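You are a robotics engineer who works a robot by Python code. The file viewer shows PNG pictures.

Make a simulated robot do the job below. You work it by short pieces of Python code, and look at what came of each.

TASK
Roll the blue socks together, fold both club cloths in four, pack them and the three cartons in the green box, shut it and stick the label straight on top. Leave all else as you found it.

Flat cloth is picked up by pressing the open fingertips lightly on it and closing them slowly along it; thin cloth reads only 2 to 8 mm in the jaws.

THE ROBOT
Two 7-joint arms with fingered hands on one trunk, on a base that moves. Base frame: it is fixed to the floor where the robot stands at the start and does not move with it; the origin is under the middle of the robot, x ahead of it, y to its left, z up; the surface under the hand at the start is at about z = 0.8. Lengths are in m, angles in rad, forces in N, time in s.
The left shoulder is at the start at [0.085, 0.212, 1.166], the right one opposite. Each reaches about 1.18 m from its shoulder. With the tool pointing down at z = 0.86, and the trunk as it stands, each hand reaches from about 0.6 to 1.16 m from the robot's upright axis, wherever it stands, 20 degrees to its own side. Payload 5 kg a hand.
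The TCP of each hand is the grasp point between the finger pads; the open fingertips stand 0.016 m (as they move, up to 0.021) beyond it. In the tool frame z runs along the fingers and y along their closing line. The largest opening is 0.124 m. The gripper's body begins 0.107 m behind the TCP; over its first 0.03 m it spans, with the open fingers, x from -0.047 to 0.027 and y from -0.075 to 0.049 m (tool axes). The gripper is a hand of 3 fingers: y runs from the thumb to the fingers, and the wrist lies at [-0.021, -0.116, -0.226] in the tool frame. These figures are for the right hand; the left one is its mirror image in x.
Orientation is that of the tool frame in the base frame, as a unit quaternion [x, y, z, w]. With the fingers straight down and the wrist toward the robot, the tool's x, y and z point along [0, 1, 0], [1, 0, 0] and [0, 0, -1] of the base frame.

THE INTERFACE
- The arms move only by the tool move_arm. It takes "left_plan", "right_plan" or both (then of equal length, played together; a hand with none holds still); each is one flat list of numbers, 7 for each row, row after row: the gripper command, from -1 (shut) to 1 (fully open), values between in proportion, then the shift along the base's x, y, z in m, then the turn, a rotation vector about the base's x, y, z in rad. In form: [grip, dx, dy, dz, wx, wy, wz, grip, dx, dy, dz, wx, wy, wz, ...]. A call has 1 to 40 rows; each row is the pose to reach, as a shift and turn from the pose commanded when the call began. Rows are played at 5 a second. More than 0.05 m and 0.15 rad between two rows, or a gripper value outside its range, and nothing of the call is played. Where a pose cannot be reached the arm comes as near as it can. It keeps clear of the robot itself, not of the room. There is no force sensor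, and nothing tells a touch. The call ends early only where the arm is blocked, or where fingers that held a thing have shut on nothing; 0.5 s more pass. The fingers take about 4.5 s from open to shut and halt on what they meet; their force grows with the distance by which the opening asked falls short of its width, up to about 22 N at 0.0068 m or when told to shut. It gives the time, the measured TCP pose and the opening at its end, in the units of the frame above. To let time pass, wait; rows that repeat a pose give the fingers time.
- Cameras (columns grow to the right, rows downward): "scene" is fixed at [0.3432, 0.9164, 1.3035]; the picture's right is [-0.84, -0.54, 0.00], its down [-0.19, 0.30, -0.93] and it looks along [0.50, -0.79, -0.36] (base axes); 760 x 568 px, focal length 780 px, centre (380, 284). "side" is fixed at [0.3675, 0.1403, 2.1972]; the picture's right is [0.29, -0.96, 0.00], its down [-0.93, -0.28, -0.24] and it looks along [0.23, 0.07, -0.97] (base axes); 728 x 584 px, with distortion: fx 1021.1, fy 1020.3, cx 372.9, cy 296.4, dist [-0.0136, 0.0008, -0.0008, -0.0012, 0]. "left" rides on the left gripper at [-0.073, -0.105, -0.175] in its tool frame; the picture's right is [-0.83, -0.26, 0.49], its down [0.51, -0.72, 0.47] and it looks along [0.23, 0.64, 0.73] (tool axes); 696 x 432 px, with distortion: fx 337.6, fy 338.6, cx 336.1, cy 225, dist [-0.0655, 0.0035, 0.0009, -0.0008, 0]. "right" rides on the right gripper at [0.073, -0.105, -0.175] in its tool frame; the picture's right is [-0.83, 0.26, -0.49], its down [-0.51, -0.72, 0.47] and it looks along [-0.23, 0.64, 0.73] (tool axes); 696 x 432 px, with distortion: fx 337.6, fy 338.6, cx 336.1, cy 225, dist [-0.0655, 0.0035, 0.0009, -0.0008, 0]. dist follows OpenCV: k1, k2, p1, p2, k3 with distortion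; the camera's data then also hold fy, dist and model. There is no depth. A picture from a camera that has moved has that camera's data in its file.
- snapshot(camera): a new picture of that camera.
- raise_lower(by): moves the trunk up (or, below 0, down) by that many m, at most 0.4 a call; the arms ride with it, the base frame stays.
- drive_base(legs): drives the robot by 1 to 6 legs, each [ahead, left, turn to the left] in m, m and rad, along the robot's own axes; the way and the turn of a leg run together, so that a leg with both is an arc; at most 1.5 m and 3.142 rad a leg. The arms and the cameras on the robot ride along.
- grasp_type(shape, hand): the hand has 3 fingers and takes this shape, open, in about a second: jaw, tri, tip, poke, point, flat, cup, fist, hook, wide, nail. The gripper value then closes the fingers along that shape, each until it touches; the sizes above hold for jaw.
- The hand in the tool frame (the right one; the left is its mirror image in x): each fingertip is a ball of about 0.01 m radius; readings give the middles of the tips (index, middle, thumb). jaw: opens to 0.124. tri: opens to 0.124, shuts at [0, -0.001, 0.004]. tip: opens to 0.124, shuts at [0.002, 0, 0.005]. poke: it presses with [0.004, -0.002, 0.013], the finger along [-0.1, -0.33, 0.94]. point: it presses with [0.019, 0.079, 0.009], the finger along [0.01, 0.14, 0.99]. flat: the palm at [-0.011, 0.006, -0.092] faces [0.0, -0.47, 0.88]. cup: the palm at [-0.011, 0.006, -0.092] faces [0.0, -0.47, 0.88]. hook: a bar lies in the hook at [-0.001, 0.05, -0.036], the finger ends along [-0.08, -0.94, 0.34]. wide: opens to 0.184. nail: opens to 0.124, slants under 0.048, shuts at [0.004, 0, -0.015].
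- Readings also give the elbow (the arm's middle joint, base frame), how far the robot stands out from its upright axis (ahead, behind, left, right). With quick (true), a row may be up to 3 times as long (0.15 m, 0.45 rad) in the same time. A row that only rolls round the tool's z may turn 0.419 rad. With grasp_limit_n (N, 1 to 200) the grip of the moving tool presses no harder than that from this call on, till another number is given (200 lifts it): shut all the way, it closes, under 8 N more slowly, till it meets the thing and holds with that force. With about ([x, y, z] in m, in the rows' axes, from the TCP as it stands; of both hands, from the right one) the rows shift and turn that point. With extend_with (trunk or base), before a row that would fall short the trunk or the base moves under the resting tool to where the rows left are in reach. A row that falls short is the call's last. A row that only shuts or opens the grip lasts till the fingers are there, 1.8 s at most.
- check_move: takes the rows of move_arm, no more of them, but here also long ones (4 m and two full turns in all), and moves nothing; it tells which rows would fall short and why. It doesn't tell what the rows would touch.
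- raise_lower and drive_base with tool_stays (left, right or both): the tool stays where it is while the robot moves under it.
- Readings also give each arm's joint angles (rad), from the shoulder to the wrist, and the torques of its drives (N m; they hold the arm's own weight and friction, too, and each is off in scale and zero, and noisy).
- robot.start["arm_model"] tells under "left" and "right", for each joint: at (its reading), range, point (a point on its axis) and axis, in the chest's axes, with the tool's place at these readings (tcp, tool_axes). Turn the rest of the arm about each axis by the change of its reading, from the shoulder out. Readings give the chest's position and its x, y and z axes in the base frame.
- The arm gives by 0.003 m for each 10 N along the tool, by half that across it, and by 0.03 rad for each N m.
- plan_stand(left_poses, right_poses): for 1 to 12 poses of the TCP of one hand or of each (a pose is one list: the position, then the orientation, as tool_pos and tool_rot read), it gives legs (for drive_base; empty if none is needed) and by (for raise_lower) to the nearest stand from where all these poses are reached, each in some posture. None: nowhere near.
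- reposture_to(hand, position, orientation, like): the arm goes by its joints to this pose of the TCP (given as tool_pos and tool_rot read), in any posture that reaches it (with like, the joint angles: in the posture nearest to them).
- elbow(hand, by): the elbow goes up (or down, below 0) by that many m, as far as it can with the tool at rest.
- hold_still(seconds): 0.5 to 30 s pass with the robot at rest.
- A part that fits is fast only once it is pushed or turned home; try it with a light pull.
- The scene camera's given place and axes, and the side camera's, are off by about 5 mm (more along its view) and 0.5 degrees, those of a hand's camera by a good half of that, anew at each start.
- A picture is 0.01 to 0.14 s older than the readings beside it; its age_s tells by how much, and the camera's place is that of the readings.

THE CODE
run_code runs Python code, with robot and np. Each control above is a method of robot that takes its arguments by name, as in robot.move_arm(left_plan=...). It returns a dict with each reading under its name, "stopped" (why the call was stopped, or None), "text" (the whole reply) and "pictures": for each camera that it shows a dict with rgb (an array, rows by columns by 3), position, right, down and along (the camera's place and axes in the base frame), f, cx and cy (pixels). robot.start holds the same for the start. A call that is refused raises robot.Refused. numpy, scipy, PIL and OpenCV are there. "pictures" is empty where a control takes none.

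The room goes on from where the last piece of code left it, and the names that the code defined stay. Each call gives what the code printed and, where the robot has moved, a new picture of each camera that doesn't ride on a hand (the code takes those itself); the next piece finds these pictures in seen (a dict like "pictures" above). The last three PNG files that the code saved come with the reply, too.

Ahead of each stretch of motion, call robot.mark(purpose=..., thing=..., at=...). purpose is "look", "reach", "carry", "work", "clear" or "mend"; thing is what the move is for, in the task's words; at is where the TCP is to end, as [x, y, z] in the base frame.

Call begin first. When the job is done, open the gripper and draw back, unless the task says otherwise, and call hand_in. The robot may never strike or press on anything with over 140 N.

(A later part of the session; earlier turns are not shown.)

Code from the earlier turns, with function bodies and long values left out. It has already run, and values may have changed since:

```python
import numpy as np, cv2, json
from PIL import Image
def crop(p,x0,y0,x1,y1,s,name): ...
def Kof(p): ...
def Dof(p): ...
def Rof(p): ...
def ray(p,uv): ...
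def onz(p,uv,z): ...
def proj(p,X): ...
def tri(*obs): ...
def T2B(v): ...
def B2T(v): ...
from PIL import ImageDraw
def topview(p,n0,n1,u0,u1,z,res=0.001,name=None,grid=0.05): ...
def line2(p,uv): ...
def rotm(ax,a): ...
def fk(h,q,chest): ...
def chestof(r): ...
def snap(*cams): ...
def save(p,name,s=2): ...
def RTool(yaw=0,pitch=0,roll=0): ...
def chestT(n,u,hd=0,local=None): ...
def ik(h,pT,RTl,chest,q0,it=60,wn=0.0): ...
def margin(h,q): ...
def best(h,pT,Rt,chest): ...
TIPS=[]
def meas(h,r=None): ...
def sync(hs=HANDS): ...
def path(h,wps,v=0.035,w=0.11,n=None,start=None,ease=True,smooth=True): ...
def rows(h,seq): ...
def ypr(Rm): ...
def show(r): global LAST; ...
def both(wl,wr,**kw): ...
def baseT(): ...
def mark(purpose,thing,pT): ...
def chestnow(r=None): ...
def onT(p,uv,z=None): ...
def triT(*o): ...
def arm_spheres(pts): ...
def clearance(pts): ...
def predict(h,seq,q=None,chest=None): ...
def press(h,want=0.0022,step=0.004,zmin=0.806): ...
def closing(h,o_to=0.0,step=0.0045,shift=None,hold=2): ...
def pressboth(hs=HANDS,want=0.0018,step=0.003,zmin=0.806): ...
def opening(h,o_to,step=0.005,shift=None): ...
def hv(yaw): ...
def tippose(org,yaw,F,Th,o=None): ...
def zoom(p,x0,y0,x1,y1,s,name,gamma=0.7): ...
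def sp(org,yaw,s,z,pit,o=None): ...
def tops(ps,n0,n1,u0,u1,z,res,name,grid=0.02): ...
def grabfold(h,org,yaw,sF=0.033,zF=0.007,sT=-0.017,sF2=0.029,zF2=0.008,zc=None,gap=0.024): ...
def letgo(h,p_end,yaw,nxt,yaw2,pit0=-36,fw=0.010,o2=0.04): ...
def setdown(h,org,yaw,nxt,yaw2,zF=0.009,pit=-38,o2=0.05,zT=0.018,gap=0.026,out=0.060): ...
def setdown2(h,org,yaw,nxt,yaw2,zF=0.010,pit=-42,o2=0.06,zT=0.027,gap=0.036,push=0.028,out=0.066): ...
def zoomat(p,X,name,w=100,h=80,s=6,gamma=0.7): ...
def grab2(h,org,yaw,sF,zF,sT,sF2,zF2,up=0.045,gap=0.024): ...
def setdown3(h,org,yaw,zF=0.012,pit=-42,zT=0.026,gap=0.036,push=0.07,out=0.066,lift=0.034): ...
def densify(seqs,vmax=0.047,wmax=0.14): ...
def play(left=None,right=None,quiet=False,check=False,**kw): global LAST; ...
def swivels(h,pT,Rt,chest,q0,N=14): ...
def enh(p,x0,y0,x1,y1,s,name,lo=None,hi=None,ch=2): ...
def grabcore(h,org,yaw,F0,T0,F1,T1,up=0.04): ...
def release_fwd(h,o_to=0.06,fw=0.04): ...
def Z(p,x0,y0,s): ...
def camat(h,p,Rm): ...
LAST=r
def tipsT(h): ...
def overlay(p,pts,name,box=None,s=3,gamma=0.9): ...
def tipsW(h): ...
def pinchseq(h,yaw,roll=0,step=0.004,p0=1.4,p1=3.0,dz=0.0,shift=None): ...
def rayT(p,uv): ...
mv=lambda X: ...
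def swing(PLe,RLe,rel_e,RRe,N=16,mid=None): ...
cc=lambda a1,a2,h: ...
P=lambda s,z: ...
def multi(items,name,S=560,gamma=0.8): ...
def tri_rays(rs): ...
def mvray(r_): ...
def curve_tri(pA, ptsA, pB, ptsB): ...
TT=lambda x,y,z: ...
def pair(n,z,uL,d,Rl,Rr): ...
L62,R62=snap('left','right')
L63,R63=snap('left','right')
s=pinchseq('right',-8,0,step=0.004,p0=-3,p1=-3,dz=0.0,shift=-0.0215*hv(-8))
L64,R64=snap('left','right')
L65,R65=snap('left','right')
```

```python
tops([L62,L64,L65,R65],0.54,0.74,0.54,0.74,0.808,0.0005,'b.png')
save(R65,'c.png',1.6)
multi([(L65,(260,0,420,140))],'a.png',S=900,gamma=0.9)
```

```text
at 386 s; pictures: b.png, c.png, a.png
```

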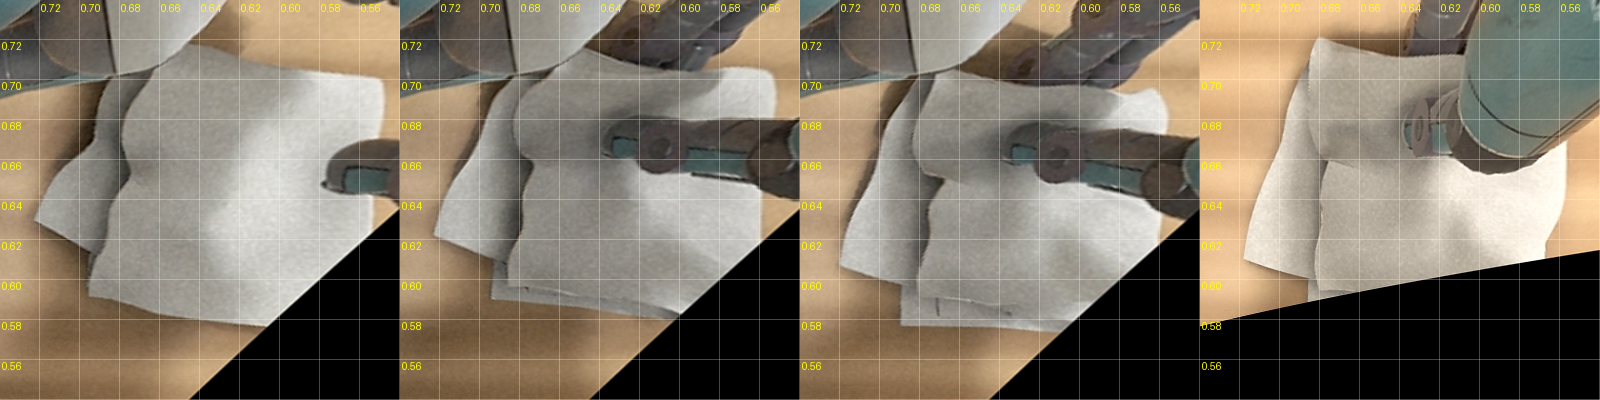

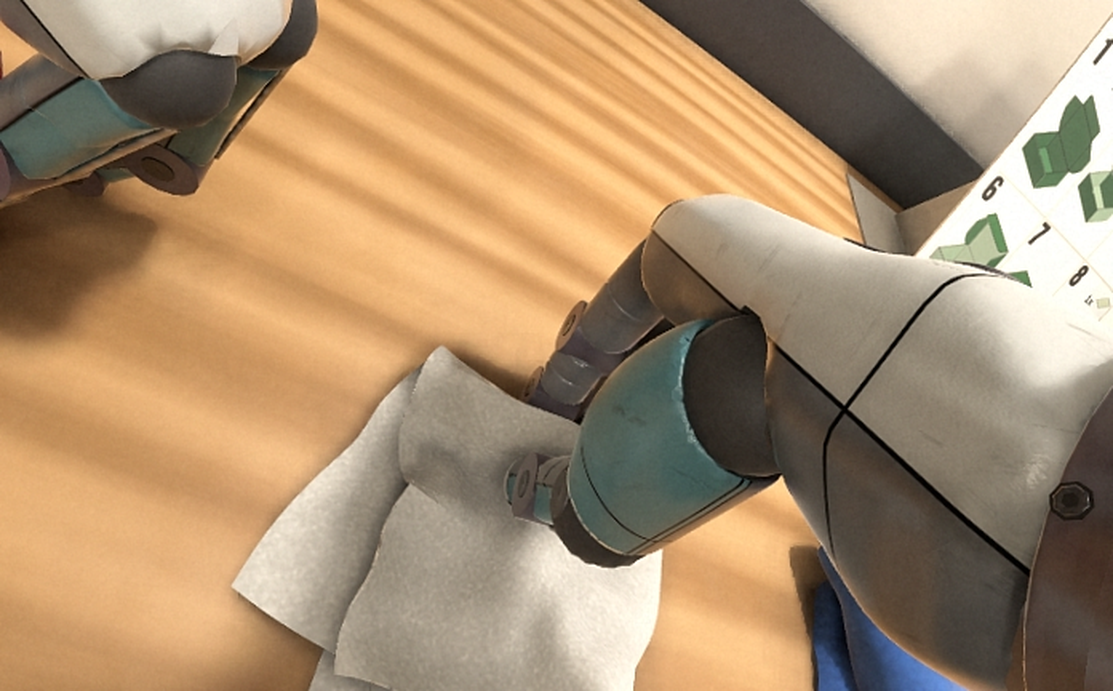

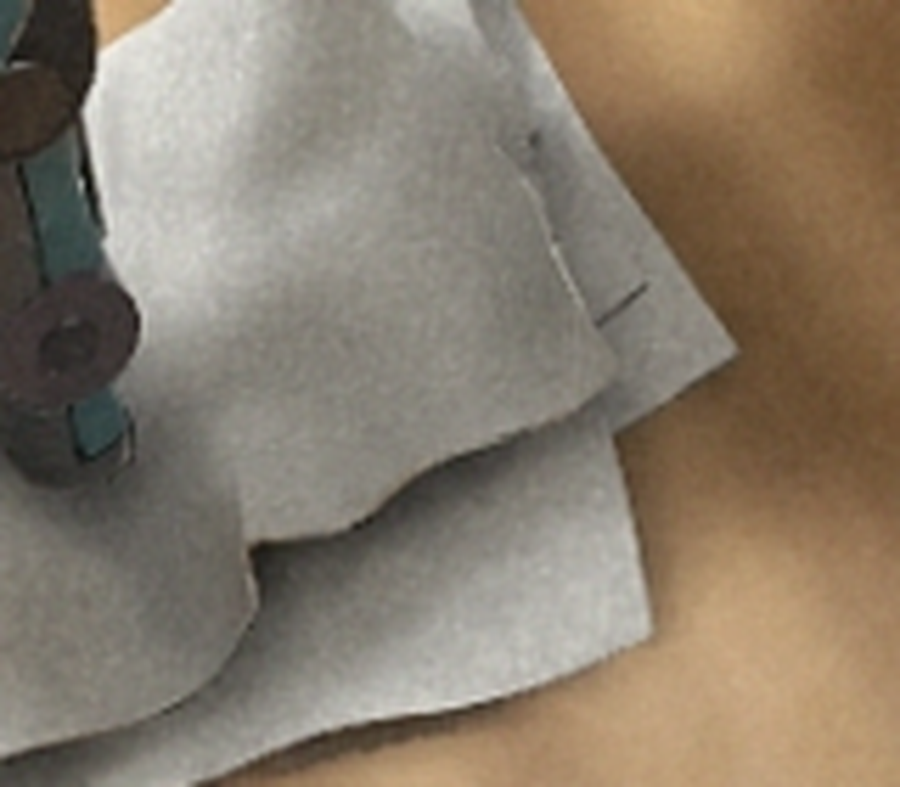

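```python
mark('carry','white club cloth',(0.672,0.63,0.857))
play(right=path('right',[((0.674,0.63,0.857),RTool(-8,-3,0),None)],v=0.008))
L66,R66=snap('left','right')
multi([(L66,(160,0,420,180)),(R66,(140,180,440,432))],'a.png',S=780)
print(LAST['right_fingertips'])
```

```text
stopped: None clock 388.4
left [0.6886 0.83   0.8325] ypr [-89.6 -20.    0.4] err mm [-1.4  0.   2.5] open 0.0 elbow [0.347 1.117 1.118] 
   q [1.052, 0.468, -1.086, 1.288, 1.206, -1.347, -0.911] tq [40.96, 4.14, 8.69, 7.36, 0.64, 0.82, -0.2]
right [0.6739 0.6297 0.8574] ypr [-7.9 -2.7 -0.2] err mm [-0.1 -0.3  0.4] open 0.0057 elbow [0.272 0.296 1.047] 
   q [0.801, 0.513, -0.944, 1.719, 0.307, -1.41, 1.037] tq [33.76, 3.21, 10.95, 14.41, -1.07, 0.24, -0.75]
[[0.0078, 0.0127, 0.0049], [-0.0149, 0.0119, 0.0032], [0.0011, -0.0055, 0.0019]]
at 389 s; pictures: scene, side, a.png
```

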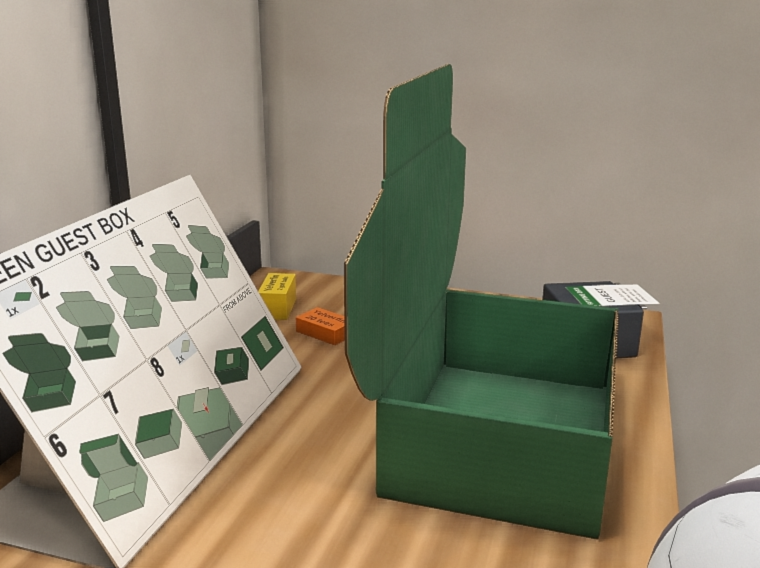

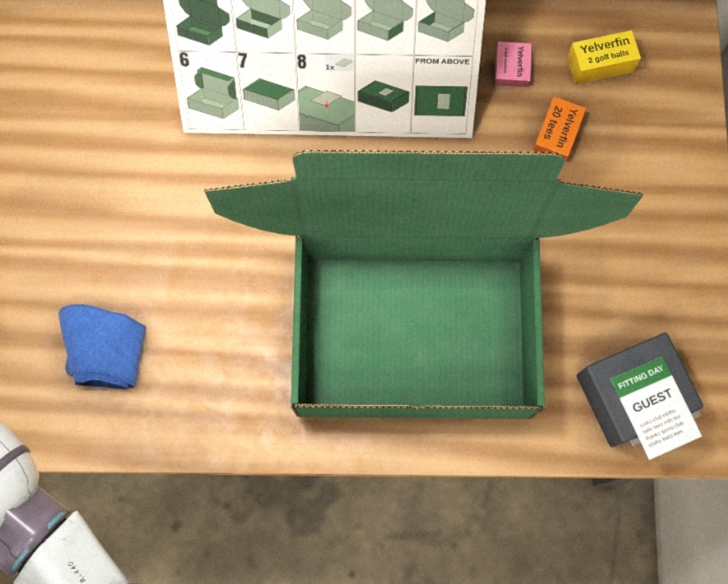

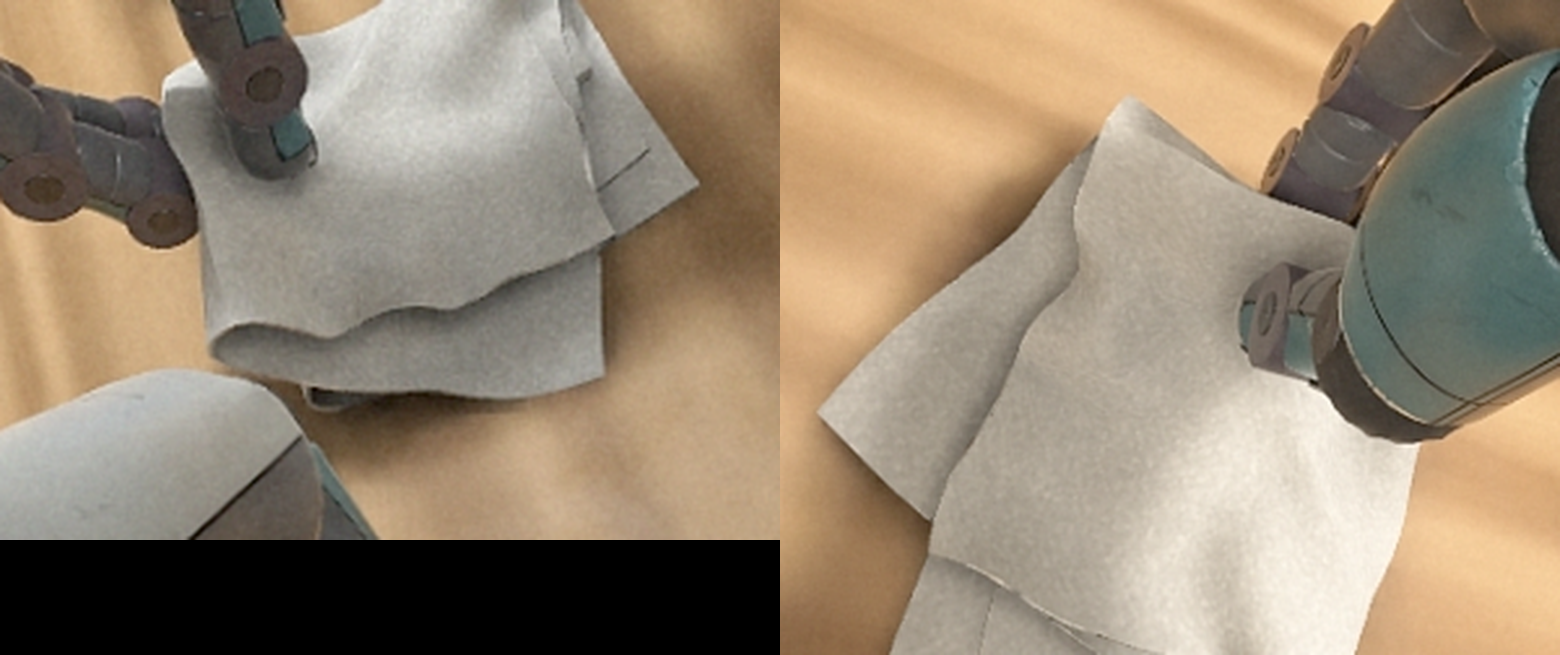

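```python
zl=Z(L66,160,0,3.0);zr=Z(R66,140,180,2.6)
def zr_(x,y): return zr(x-780,y)
print('T',triT(zl(614,236),zr_(930,553)))
print('D',triT(zl(604,372),zr_(819,412)))
print('loop',triT(zl(214,352),zr_(1105,125)))
print('B',onT(*zl(698,184),0.804),'C3',onT(*zl(650,149),0.806),'bottom far-left',onT(*zl(312,408),0.804),onT(*zl(305,388),0.812))
tops([L62,L66,R66],0.54,0.74,0.54,0.74,0.806,0.0004,'b.png')
T_=[(o,t) for h,s,o,t in TIPS if h=='right' and s=='jaw']
import itertools
for o,t in sorted(T_,key=lambda x:x[0])[::max(1,len(T_)//25)]: print(o,t)
```

```text
T (array([0.6028, 0.6852, 0.8048]), [0.002, 0.002])
D (array([0.6239, 0.7203, 0.8069]), [0.0026, 0.0026])
loop (array([0.6968, 0.6874, 0.8575]), [0.0002, 0.0002])
B [0.5756 0.6867 0.804 ] C3 [0.5807 0.6696 0.806 ] bottom far-left [0.6992 0.6731 0.804 ] [0.6958 0.6726 0.812 ]
0.0 [[0.0082, 0.0062, 0.0054], [-0.0165, 0.0077, 0.0067], [0.0001, -0.0164, 0.0049]]
0.0 [[0.0086, 0.0076, 0.0067], [-0.0161, 0.0121, 0.0053], [0.0003, -0.0124, 0.0041]]
0.0 [[0.0091, 0.009, 0.006], [-0.0162, 0.0038, 0.0054], [0.001, -0.0077, 0.0034]]
0.0 [[0.0091, 0.009, 0.006], [-0.016, 0.0019, 0.0042], [0.001, -0.0077, 0.0034]]
0.0 [[0.0074, 0.0014, 0.0049], [-0.016, 0.0029, 0.0051], [-0.0036, -0.0069, 0.004]]
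0.0024 [[0.0075, 0.0115, 0.0057], [-0.015, 0.0063, 0.0027], [-0.0008, -0.0062, 0.0026]]
0.0027 [[0.0088, 0.009, 0.0047], [-0.0158, 0.0076, 0.0031], [0.0002, -0.0139, 0.0032]]
0.003 [[0.0082, 0.0108, 0.0047], [-0.0155, 0.012, 0.0049], [-0.0002, -0.0114, 0.0037]]
0.006 [[0.0077, 0.0121, 0.0051], [-0.0155, 0.0096, 0.003], [0.0006, -0.0067, 0.0016]]
0.0084 [[0.0089, 0.0108, 0.0033], [-0.0149, 0.0115, 0.0042], [0.0005, -0.016, 0.0039]]
0.0105 [[0.0077, 0.0159, 0.0053], [-0.0159, 0.0143, 0.0042], [0.0007, -0.0082, 0.0017]]
0.0144 [[0.0075, 0.0123, 0.0043], [-0.0148, 0.0137, 0.0042], [-0.0003, -0.0157, 0.0013]]
0.0186 [[0.0084, 0.0174, 0.0042], [-0.0162, 0.0178, 0.0039], [0.0018, -0.0121, 0.0007]]
0.021 [[0.0079, 0.0172, 0.0038], [-0.0162, 0.0189, 0.0039], [0.001, -0.0148, 0.0019]]
0.0219 [[0.0093, 0.0191, 0.0042], [-0.0161, 0.0209, 0.0031], [0.0015, -0.0124, 0.0014]]
0.0354 [[0.0077, 0.0274, 0.005], [-0.0152, 0.0272, 0.0058], [0.0, -0.0293, 0.0039]]
0.0384 [[0.009, 0.0298, 0.005], [-0.0158, 0.0303, 0.0052], [0.0008, -0.0304, 0.0034]]
0.0384 [[0.009, 0.0298, 0.005], [-0.0158, 0.0303, 0.0052], [0.0008, -0.0304, 0.0034]]
0.0384 [[0.009, 0.0298, 0.005], [-0.0158, 0.0303, 0.0052], [0.0008, -0.0304, 0.0034]]
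0.0387 [[0.0092, 0.0298, 0.0043], [-0.0168, 0.0298, 0.0058], [-0.0002, -0.0306, 0.0043]]
0.0393 [[0.0093, 0.0286, 0.0041], [-0.0152, 0.0303, 0.0046], [-0.0002, -0.0312, 0.0036]]
0.0453 [[0.0075, 0.0319, 0.0055], [-0.0169, 0.0313, 0.0038], [-0.0001, -0.033, 0.0031]]
0.0453 [[0.0075, 0.0319, 0.0055], [-0.0169, 0.0313, 0.0038], [-0.0001, -0.033, 0.0031]]
0.0459 [[0.0078, 0.0335, 0.0048], [-0.0159, 0.034, 0.0054], [-0.0017, -0.0327, 0.0029]]
0.0495 [[0.0086, 0.0352, 0.0052], [-0.0158, 0.0364, 0.0054], [-0.0004, -0.0374, 0.0039]]
0.0498 [[0.0085, 0.0347, 0.0046], [-0.0134, 0.0343, 0.0049], [0.0002, -0.0371, 0.0043]]
0.0501 [[0.0085, 0.0347, 0.0046], [-0.0134, 0.0343, 0.0049], [0.0002, -0.0371, 0.0043]]
0.0615 [[0.0082, 0.0417, 0.0046], [-0.016, 0.0426, 0.0051], [-0.0006, -0.0435, 0.0044]]
0.0744 [[0.0081, 0.0472, 0.0047], [-0.0152, 0.0474, 0.0051], [-0.0005, -0.0483, 0.0048]]
0.0801 [[0.0084, 0.0494, 0.0049], [-0.0159, 0.0502, 0.0045], [-0.0003, -0.0517, 0.0043]]
at 389 s; pictures: _t.png, b.png
```

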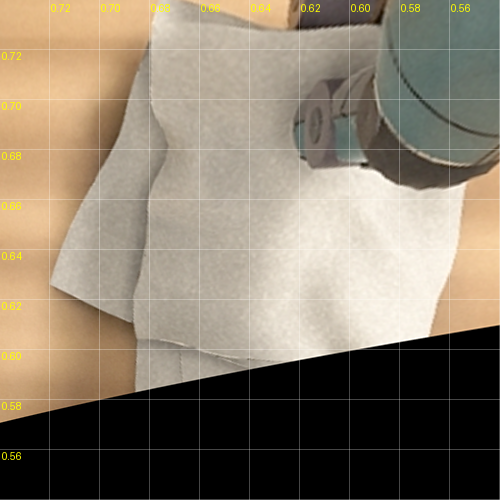

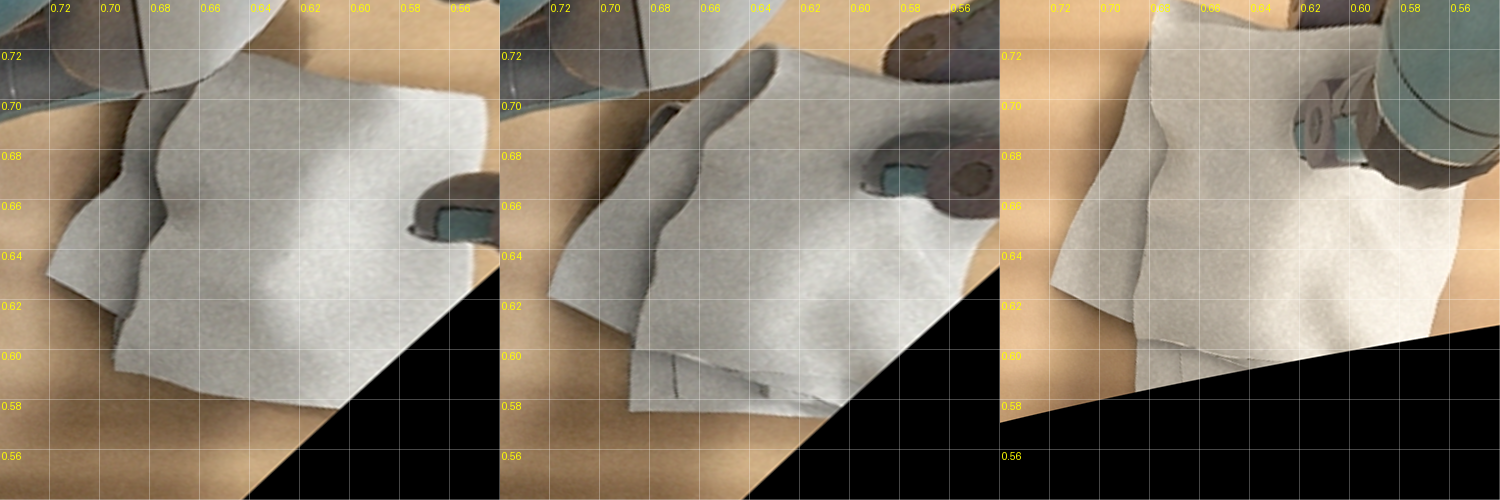

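```python
mark('mend','white club cloth',(0.664,0.621,0.826))
play(right=path('right',[((0.660,0.622,0.842),RTool(-4,0,0),None),((0.657,0.620,0.831),RTool(-2,3,0),None),((0.663,0.621,0.827),RTool(-2,4,0),None)],v=0.008))
L67,R67=snap('left','right')
multi([(L67,(180,0,440,180)),(R67,(140,180,440,432))],'a.png',S=780)
tops([L66,L67,R67],0.54,0.74,0.54,0.74,0.806,0.0004,'b.png')
```

```text
stopped: None clock 391.4
left [0.6886 0.83   0.832 ] ypr [-89.6 -20.    0.4] err mm [-1.4 -0.   2. ] open 0.0 elbow [0.347 1.117 1.118] 
   q [1.052, 0.468, -1.086, 1.288, 1.206, -1.347, -0.911] tq [41.66, 4.8, 8.04, 7.05, 0.68, 0.76, -0.08]
right [0.6626 0.6206 0.8268] ypr [-2.   4.2 -0.1] err mm [-0.4 -0.4 -0.2] open 0.0057 elbow [0.241 0.269 1.041] 
   q [0.735, 0.578, -0.988, 1.761, 0.197, -1.232, 1.037] tq [31.54, 5.75, 11.09, 14.3, -1.07, 0.39, -0.69]
at 392 s; pictures: scene, side, a.png, _t.png, b.png
```

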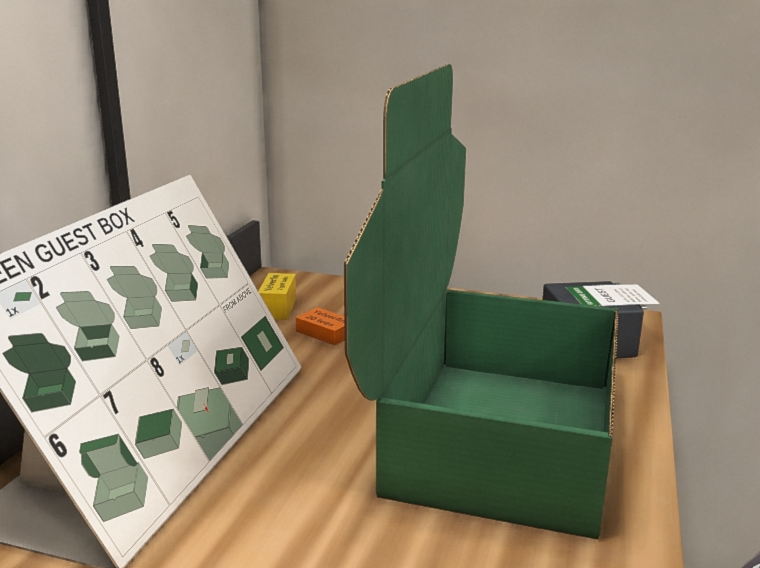

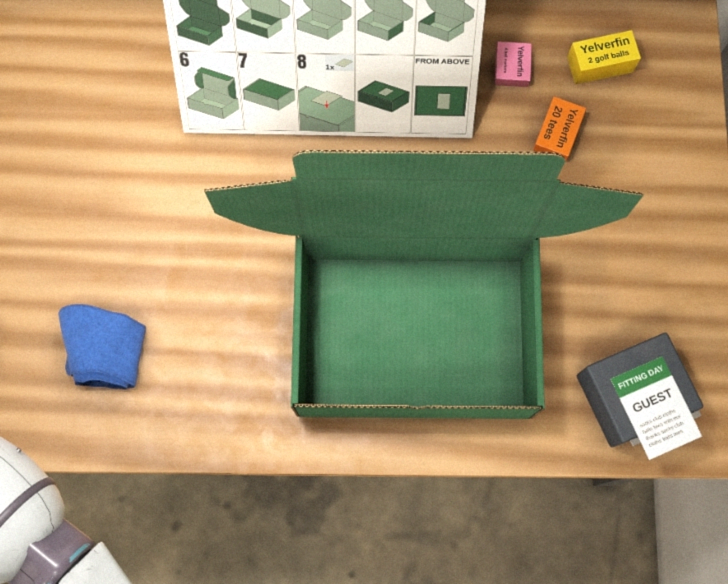

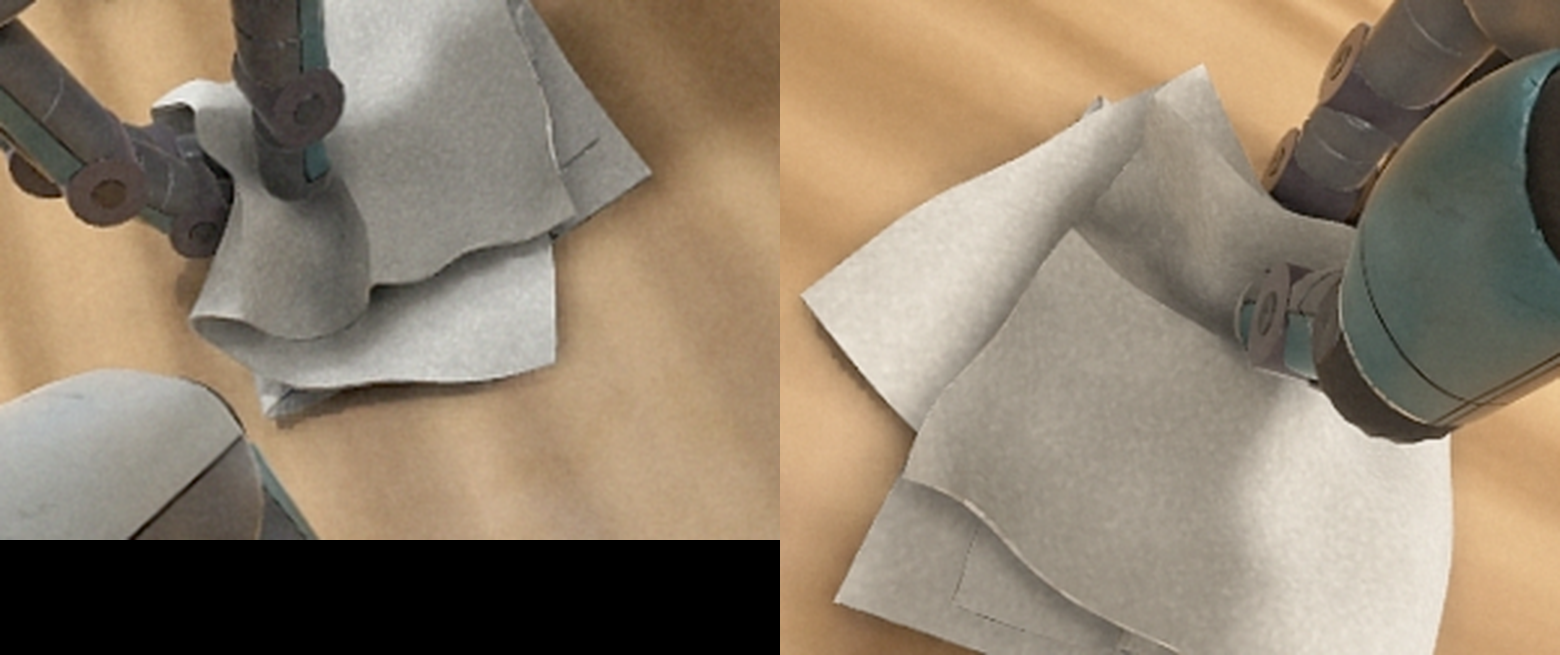

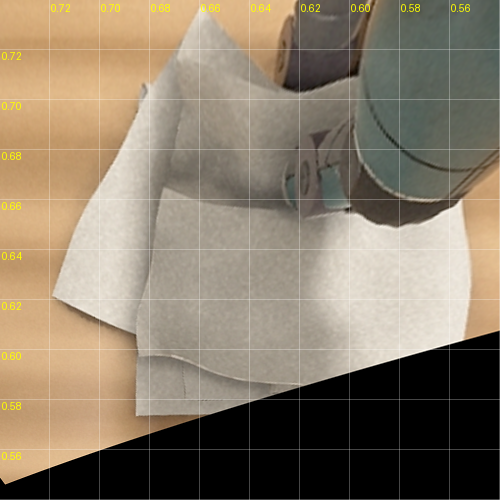

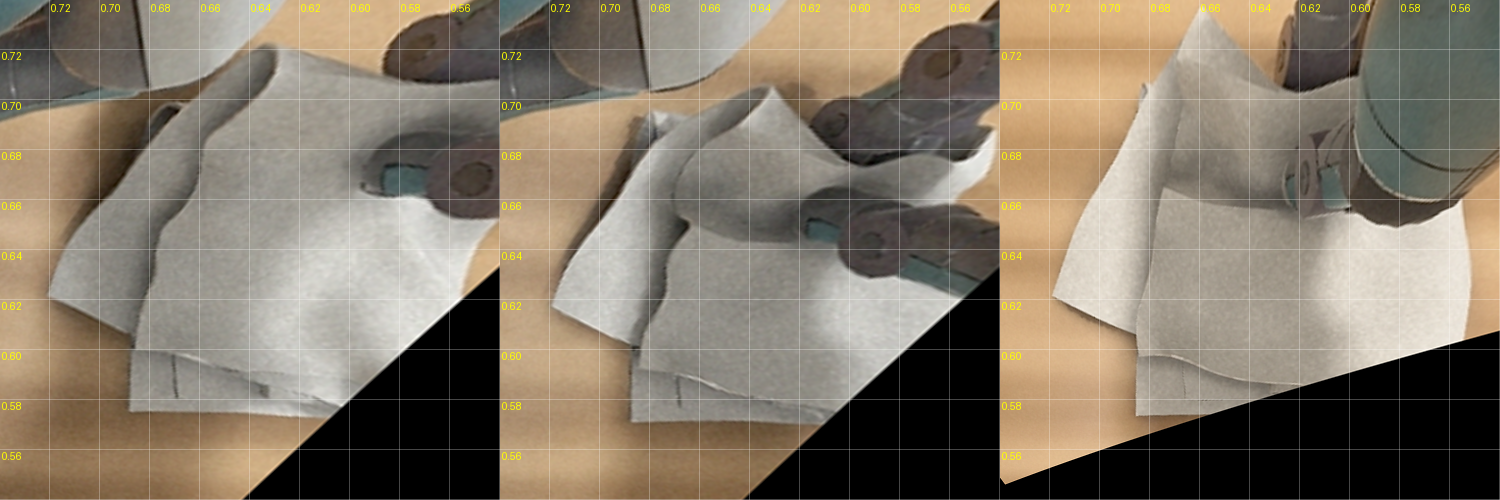

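```python
names=[k for k in list(globals()) if k[:1] in 'LR' and k[1:].isdigit() and isinstance(globals()[k],dict) and 'rgb' in globals()[k]]
names.sort(key=lambda k:(int(k[1:]),k[0]))
print(names)
def sheet(ks,name,cols=4,w=464):
    ims=[]
    for k in ks:
        im=Image.fromarray((255*(globals()[k]['rgb']/255.)**0.85).astype('u1')).resize((w,int(w*432/696)),Image.LANCZOS);ImageDraw.Draw(im).text((5,5),k,fill=(255,255,0));ims.append(im)
    W=Image.new('RGB',(cols*w,ims[0].height*int(np.ceil(len(ims)/cols))))
    for i,im in enumerate(ims):W.paste(im,((i%cols)*w,(i//cols)*im.height))
    W.save(name)
ks=[k for k in names if 16<=int(k[1:])<=31]
sheet(ks[:16],'a.png');sheet(ks[16:32],'b.png')
```

```text
['L1', 'R1', 'L2', 'R2', 'L3', 'R3', 'L4', 'R4', 'L5', 'R5', 'L6', 'R6', 'L7', 'R7', 'L8', 'R8', 'L9', 'R9', 'L10', 'R10', 'L11', 'R11', 'L12', 'R12', 'L13', 'R13', 'L14', 'R14', 'L15', 'R15', 'L16', 'R16', 'L17', 'R17', 'L18', 'R18', 'L19', 'R19', 'L20', 'R20', 'L21', 'R21', 'L22', 'R22', 'L23', 'R23', 'L24', 'R24', 'L25', 'R25', 'L26', 'R26', 'L27', 'R27', 'L28', 'R28', 'L29', 'R29', 'L30', 'R30', 'L31', 'R31', 'L32', 'R32', 'L33', 'R33', 'L34', 'R34', 'L35', 'R35', 'L36', 'R36', 'L37', 'R37', 'L38', 'R38', 'L39', 'R39', 'L40', 'R40', 'L41', 'R41', 'L42', 'R42', 'L43', 'R43', 'L44', 'R44', 'L45', 'R45', 'L46', 'R46', 'L47', 'R47', 'L48', 'R48', 'L49', 'R49', 'L50', 'R50', 'L51', 'R51', 'L52', 'R52', 'L53', 'R53', 'L54', 'R54', 'L55', 'R55', 'L56', 'R56', 'L57', 'R57', 'R58', 'L60', 'R60', 'L61', 'R61', 'L62', 'R62', 'L63', 'R63', 'L64', 'R64', 'L65', 'R65', 'L66', 'R66', 'L67', 'R67']
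at 392 s; pictures: a.png, b.png
```

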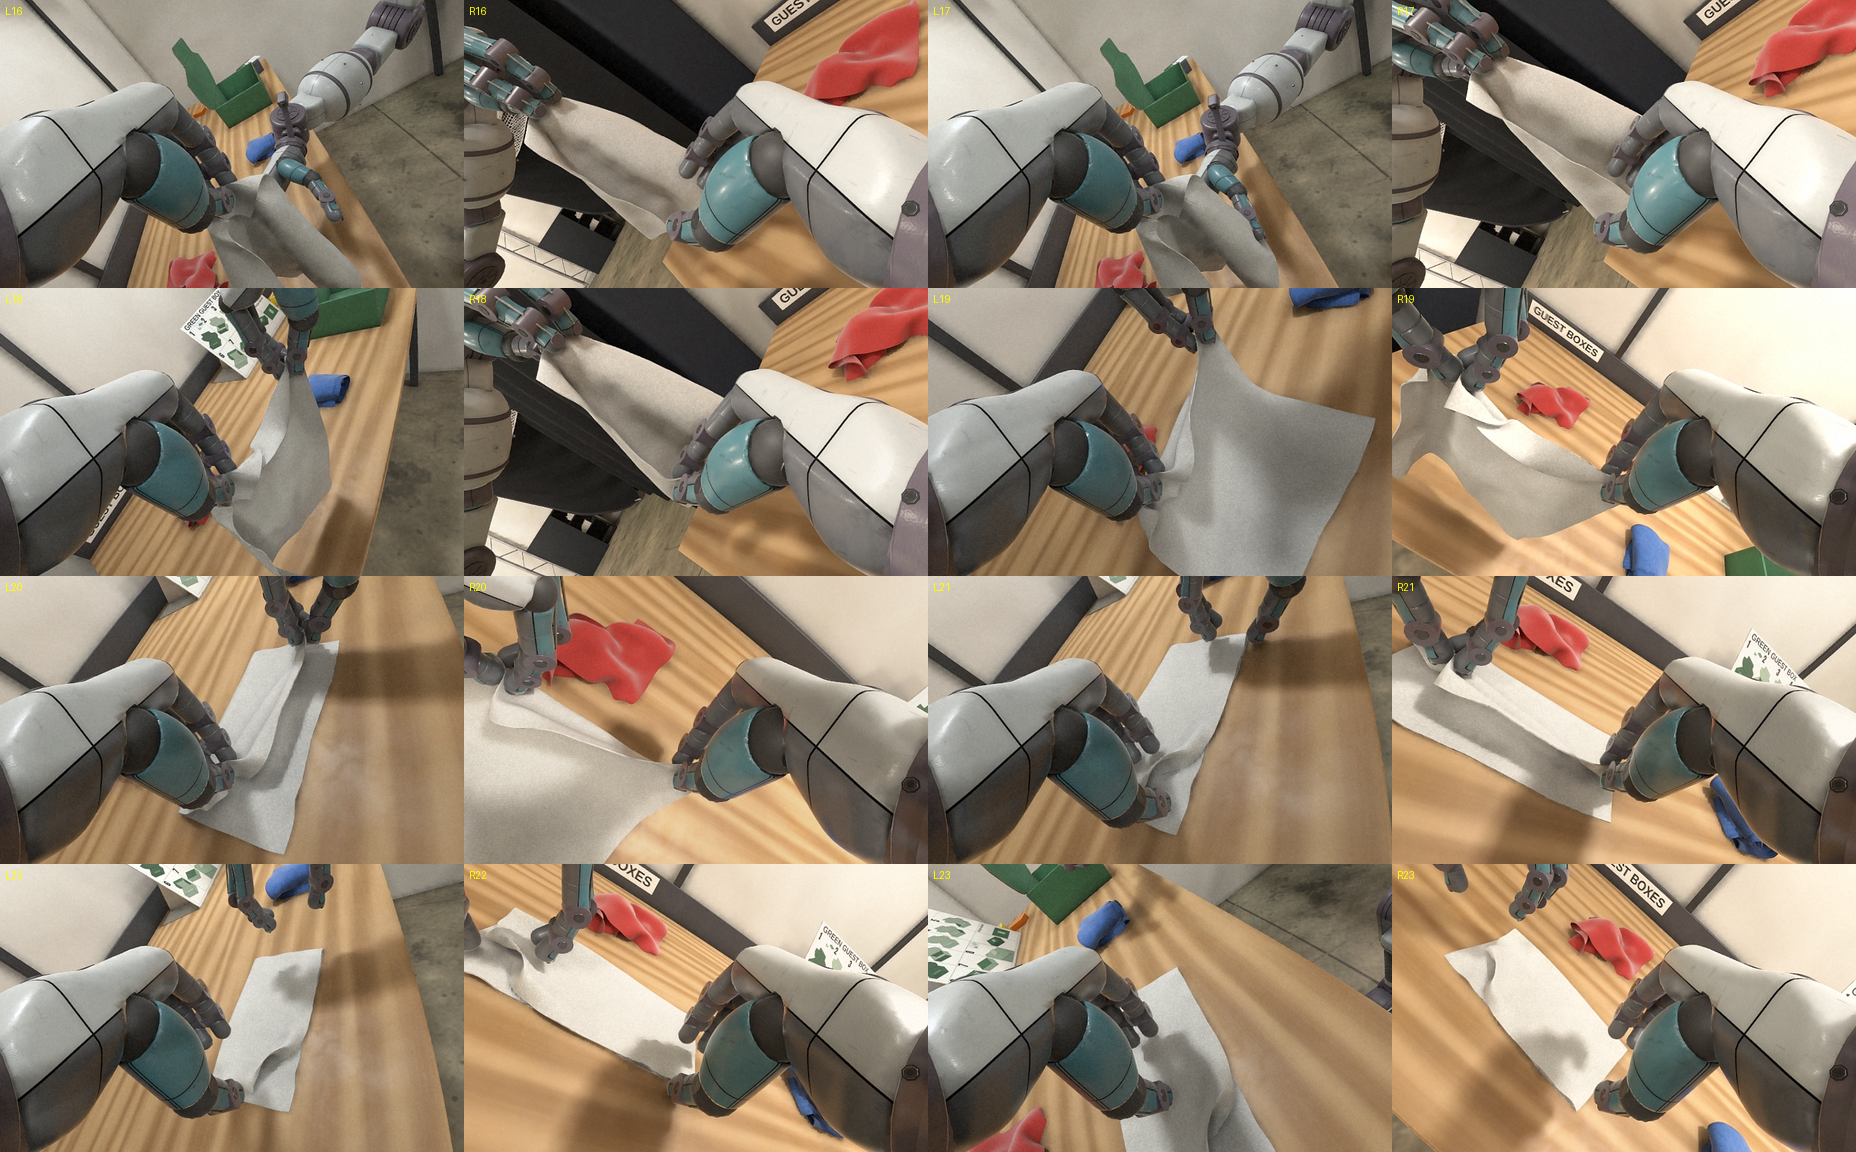

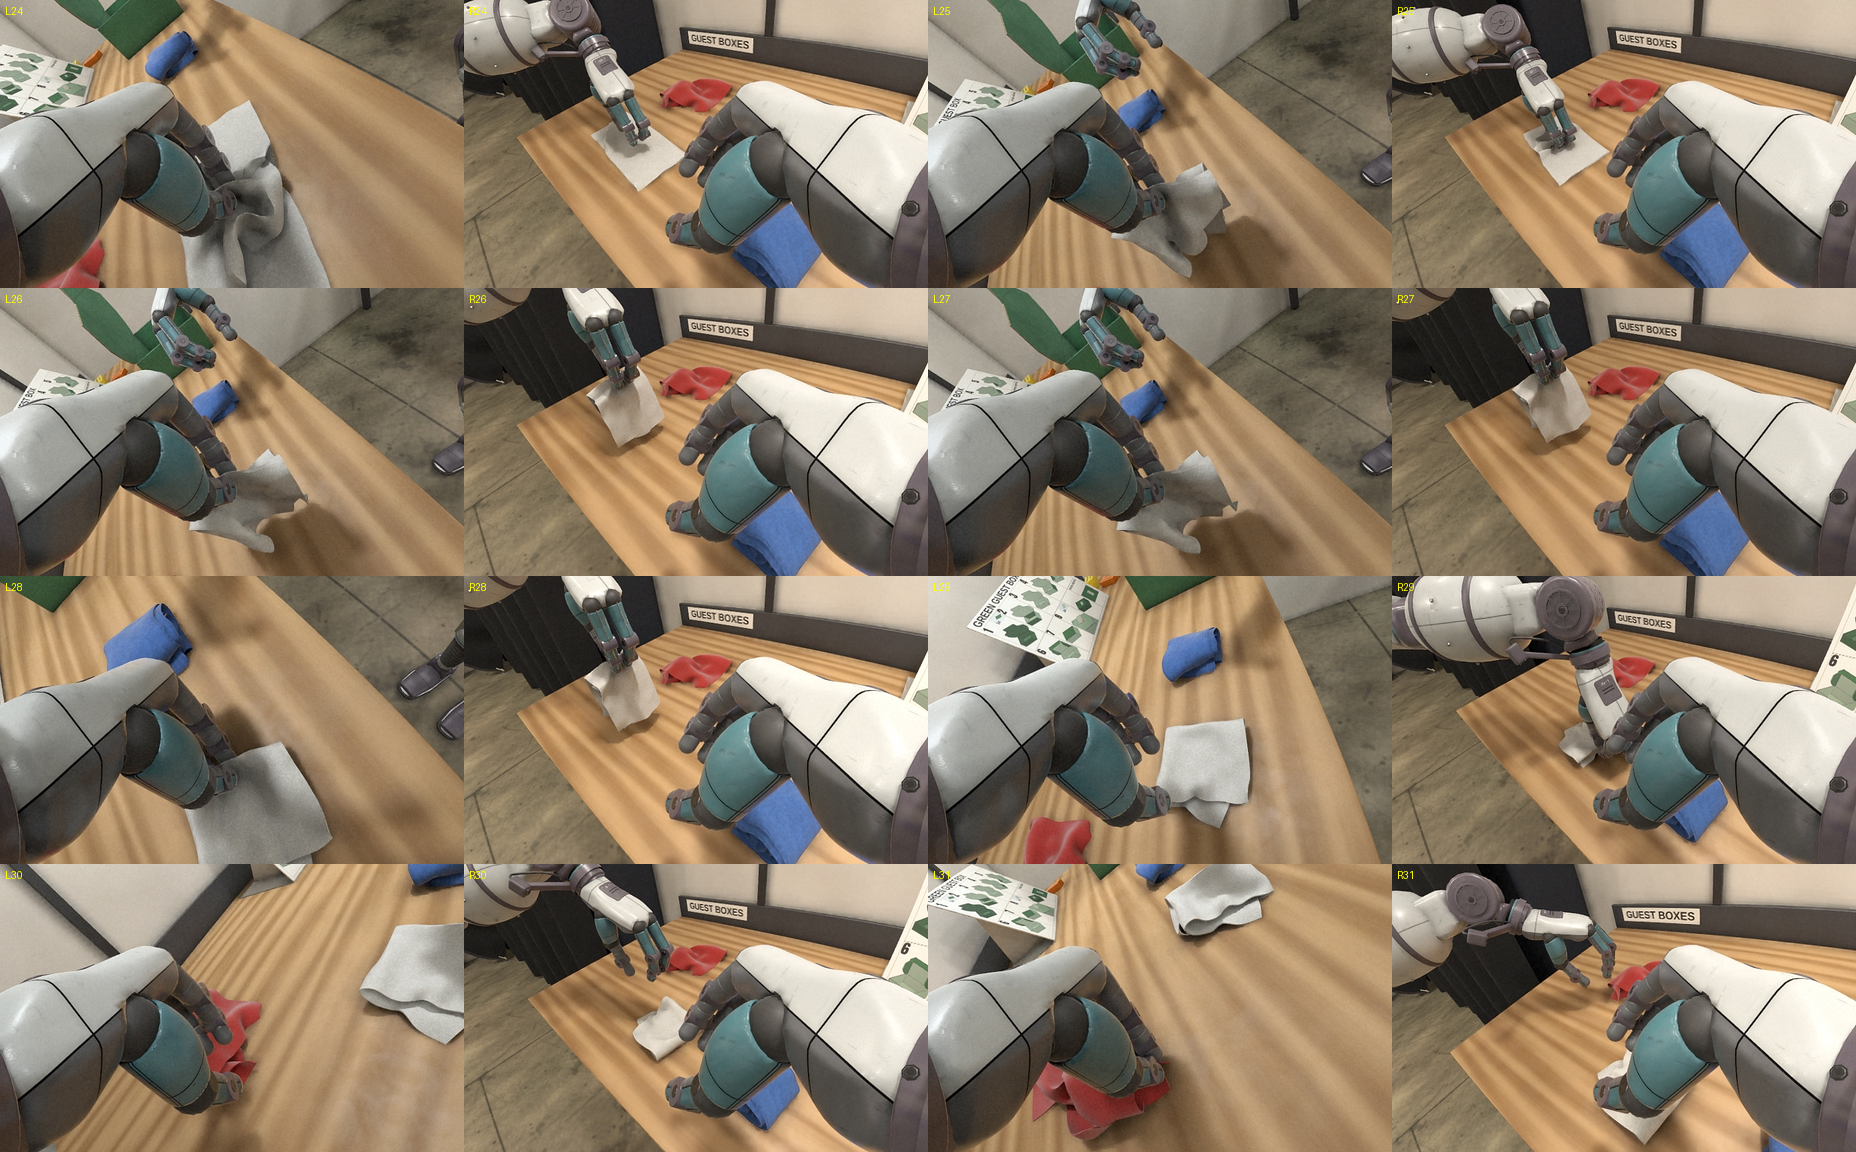

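```python
def tipT(o): return np.array([0,-(o/2+0.0117),0.004])
def tipF(o): return np.array([-0.004,(o/2+0.0105),0.005])
def at_thumb(P,Rm,o): return (np.array(P,float)-Rm@tipT(o),Rm,o)
def at_fing(P,Rm,o): return (np.array(P,float)-Rm@tipF(o),Rm,o)
th=tipsW('right')[2];print(th)
rel=[at_thumb(th+[0,0,0.001*k/5],RTool(-2,4+k,0),o) for k,o in enumerate([0.012,0.018,0.024,0.03,0.036])]
print([np.round(r[0],4) for r in rel])
up=path('right',[((0.678,0.622,0.865),RTool(5,8,0),0.045),((0.66,0.65,0.89),RTool(45,6,0),0.052),((0.645,0.68,0.885),RTool(82,6,0),0.052)],start=list(rel[-1]),v=0.03,w=0.14)
lf=path('left',[((0.69,0.865,0.868),RTool(-90,-18,0),None),((0.69,0.90,0.91),RTool(-88,-10,0),None),((0.69,0.905,0.955),RTool(-85,2,0),None)],v=0.018)
print(len(rel),len(up),len(lf))
q=predict('right',rel+up);predict('right',[(np.array([0.645,0.69,0.82]),RTool(75,2,0),0.05)],q);predict('left',lf)
```

```text
[0.6573 0.6219 0.8245]
[array([0.6746, 0.6213, 0.8297]), array([0.6775, 0.6212, 0.8305]), array([0.6804, 0.6211, 0.8314]), array([0.6833, 0.621 , 0.8323]), array([0.6861, 0.6209, 0.8334])]
5 13 11
right q [ 1.1   0.66 -1.25  1.53  1.63 -0.9  -0.82] elbow [0.325 0.241 1.155] err 0.0002 margin 0.7 {}
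right q [ 1.07  0.61 -1.33  1.48  1.46 -0.8  -0.64] elbow [0.327 0.26  1.137] err 0.0 margin 1.01 {}
left q [ 1.    0.68 -0.82  1.42  1.57 -1.33 -1.03] elbow [0.297 1.209 1.138] err 0.0002 margin 0.62 {}
at 392 s; pictures: none, as the robot has not moved
```

```python
mark('mend','white club cloth',(0.645,0.68,0.885))
play(right=rel+up,left=lf)
L68,R68=snap('left','right')
save(L68,'a.png',1.6);save(R68,'c.png',1.6)
tops([L68,R68],0.54,0.74,0.52,0.76,0.806,0.0004,'b.png')
```

```text
stopped: None clock 396.6
left [0.6883 0.905  0.9576] ypr [-84.4   2.1   0.1] err mm [-1.7  0.   2.6] open 0.0 elbow [0.295 1.211 1.139] 
   q [0.991, 0.684, -0.822, 1.426, 1.573, -1.323, -1.018] tq [39.15, 9.77, 9.55, 7.05, 1.5, 1.01, -0.13]
right [0.645  0.6805 0.8853] ypr [82.3  6.2 -0.3] err mm [0.  0.5 0.3] open 0.0501 elbow [0.321 0.243 1.149] 
   q [1.077, 0.651, -1.22, 1.531, 1.607, -0.909, -0.826] tq [37.84, 5.71, 14.09, 10.89, 0.71, 0.5, -0.53]
at 397 s; pictures: scene, side, c.png, _t.png, b.png
```

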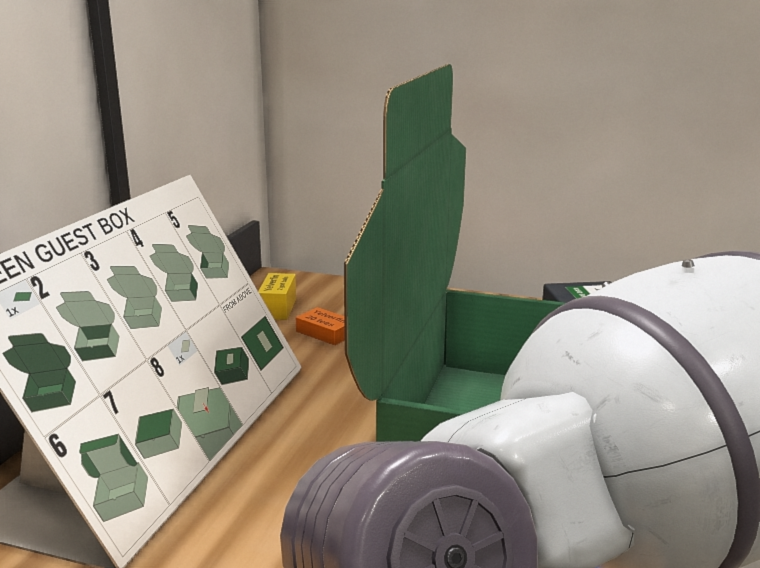

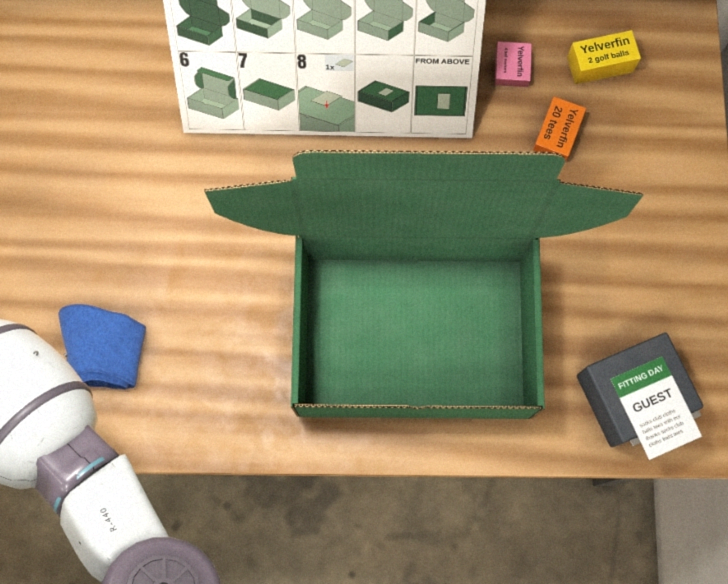

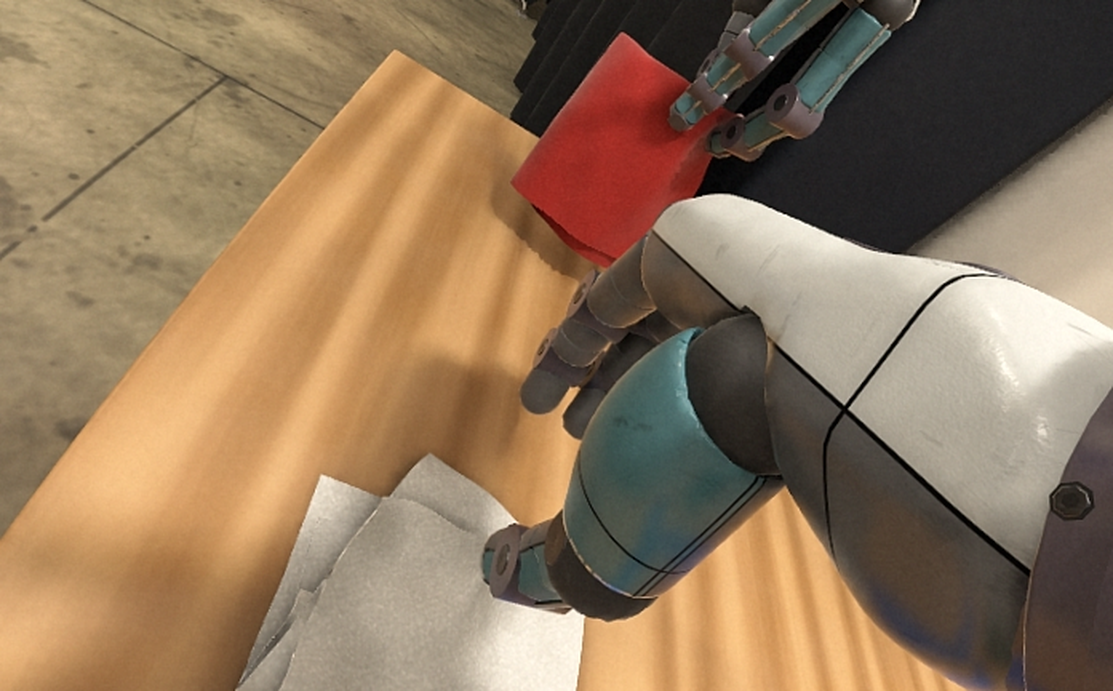

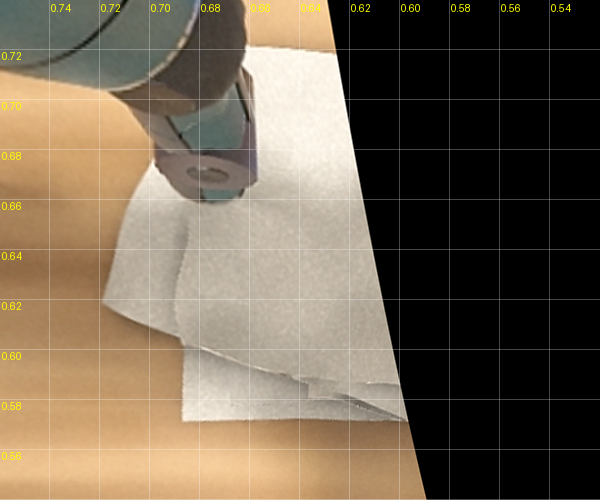

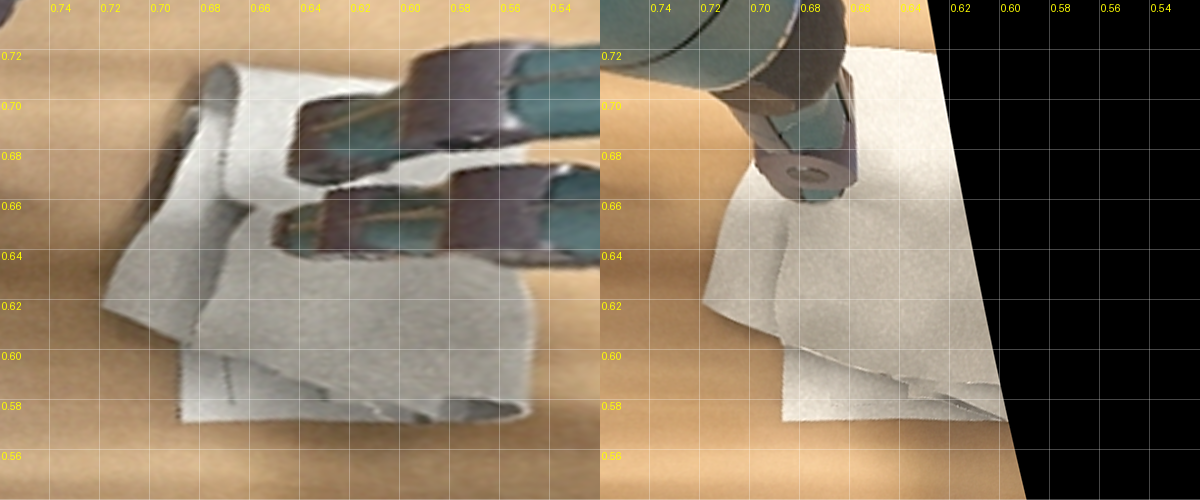

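```python
multi([(R68,(130,260,380,432)),(L68,(320,70,450,200))],'a.png',S=900,gamma=1.15)
zoom(R68,140,340,230,432,10,'b.png',gamma=1.3)
```

```text
at 397 s; pictures: a.png, b.png
```

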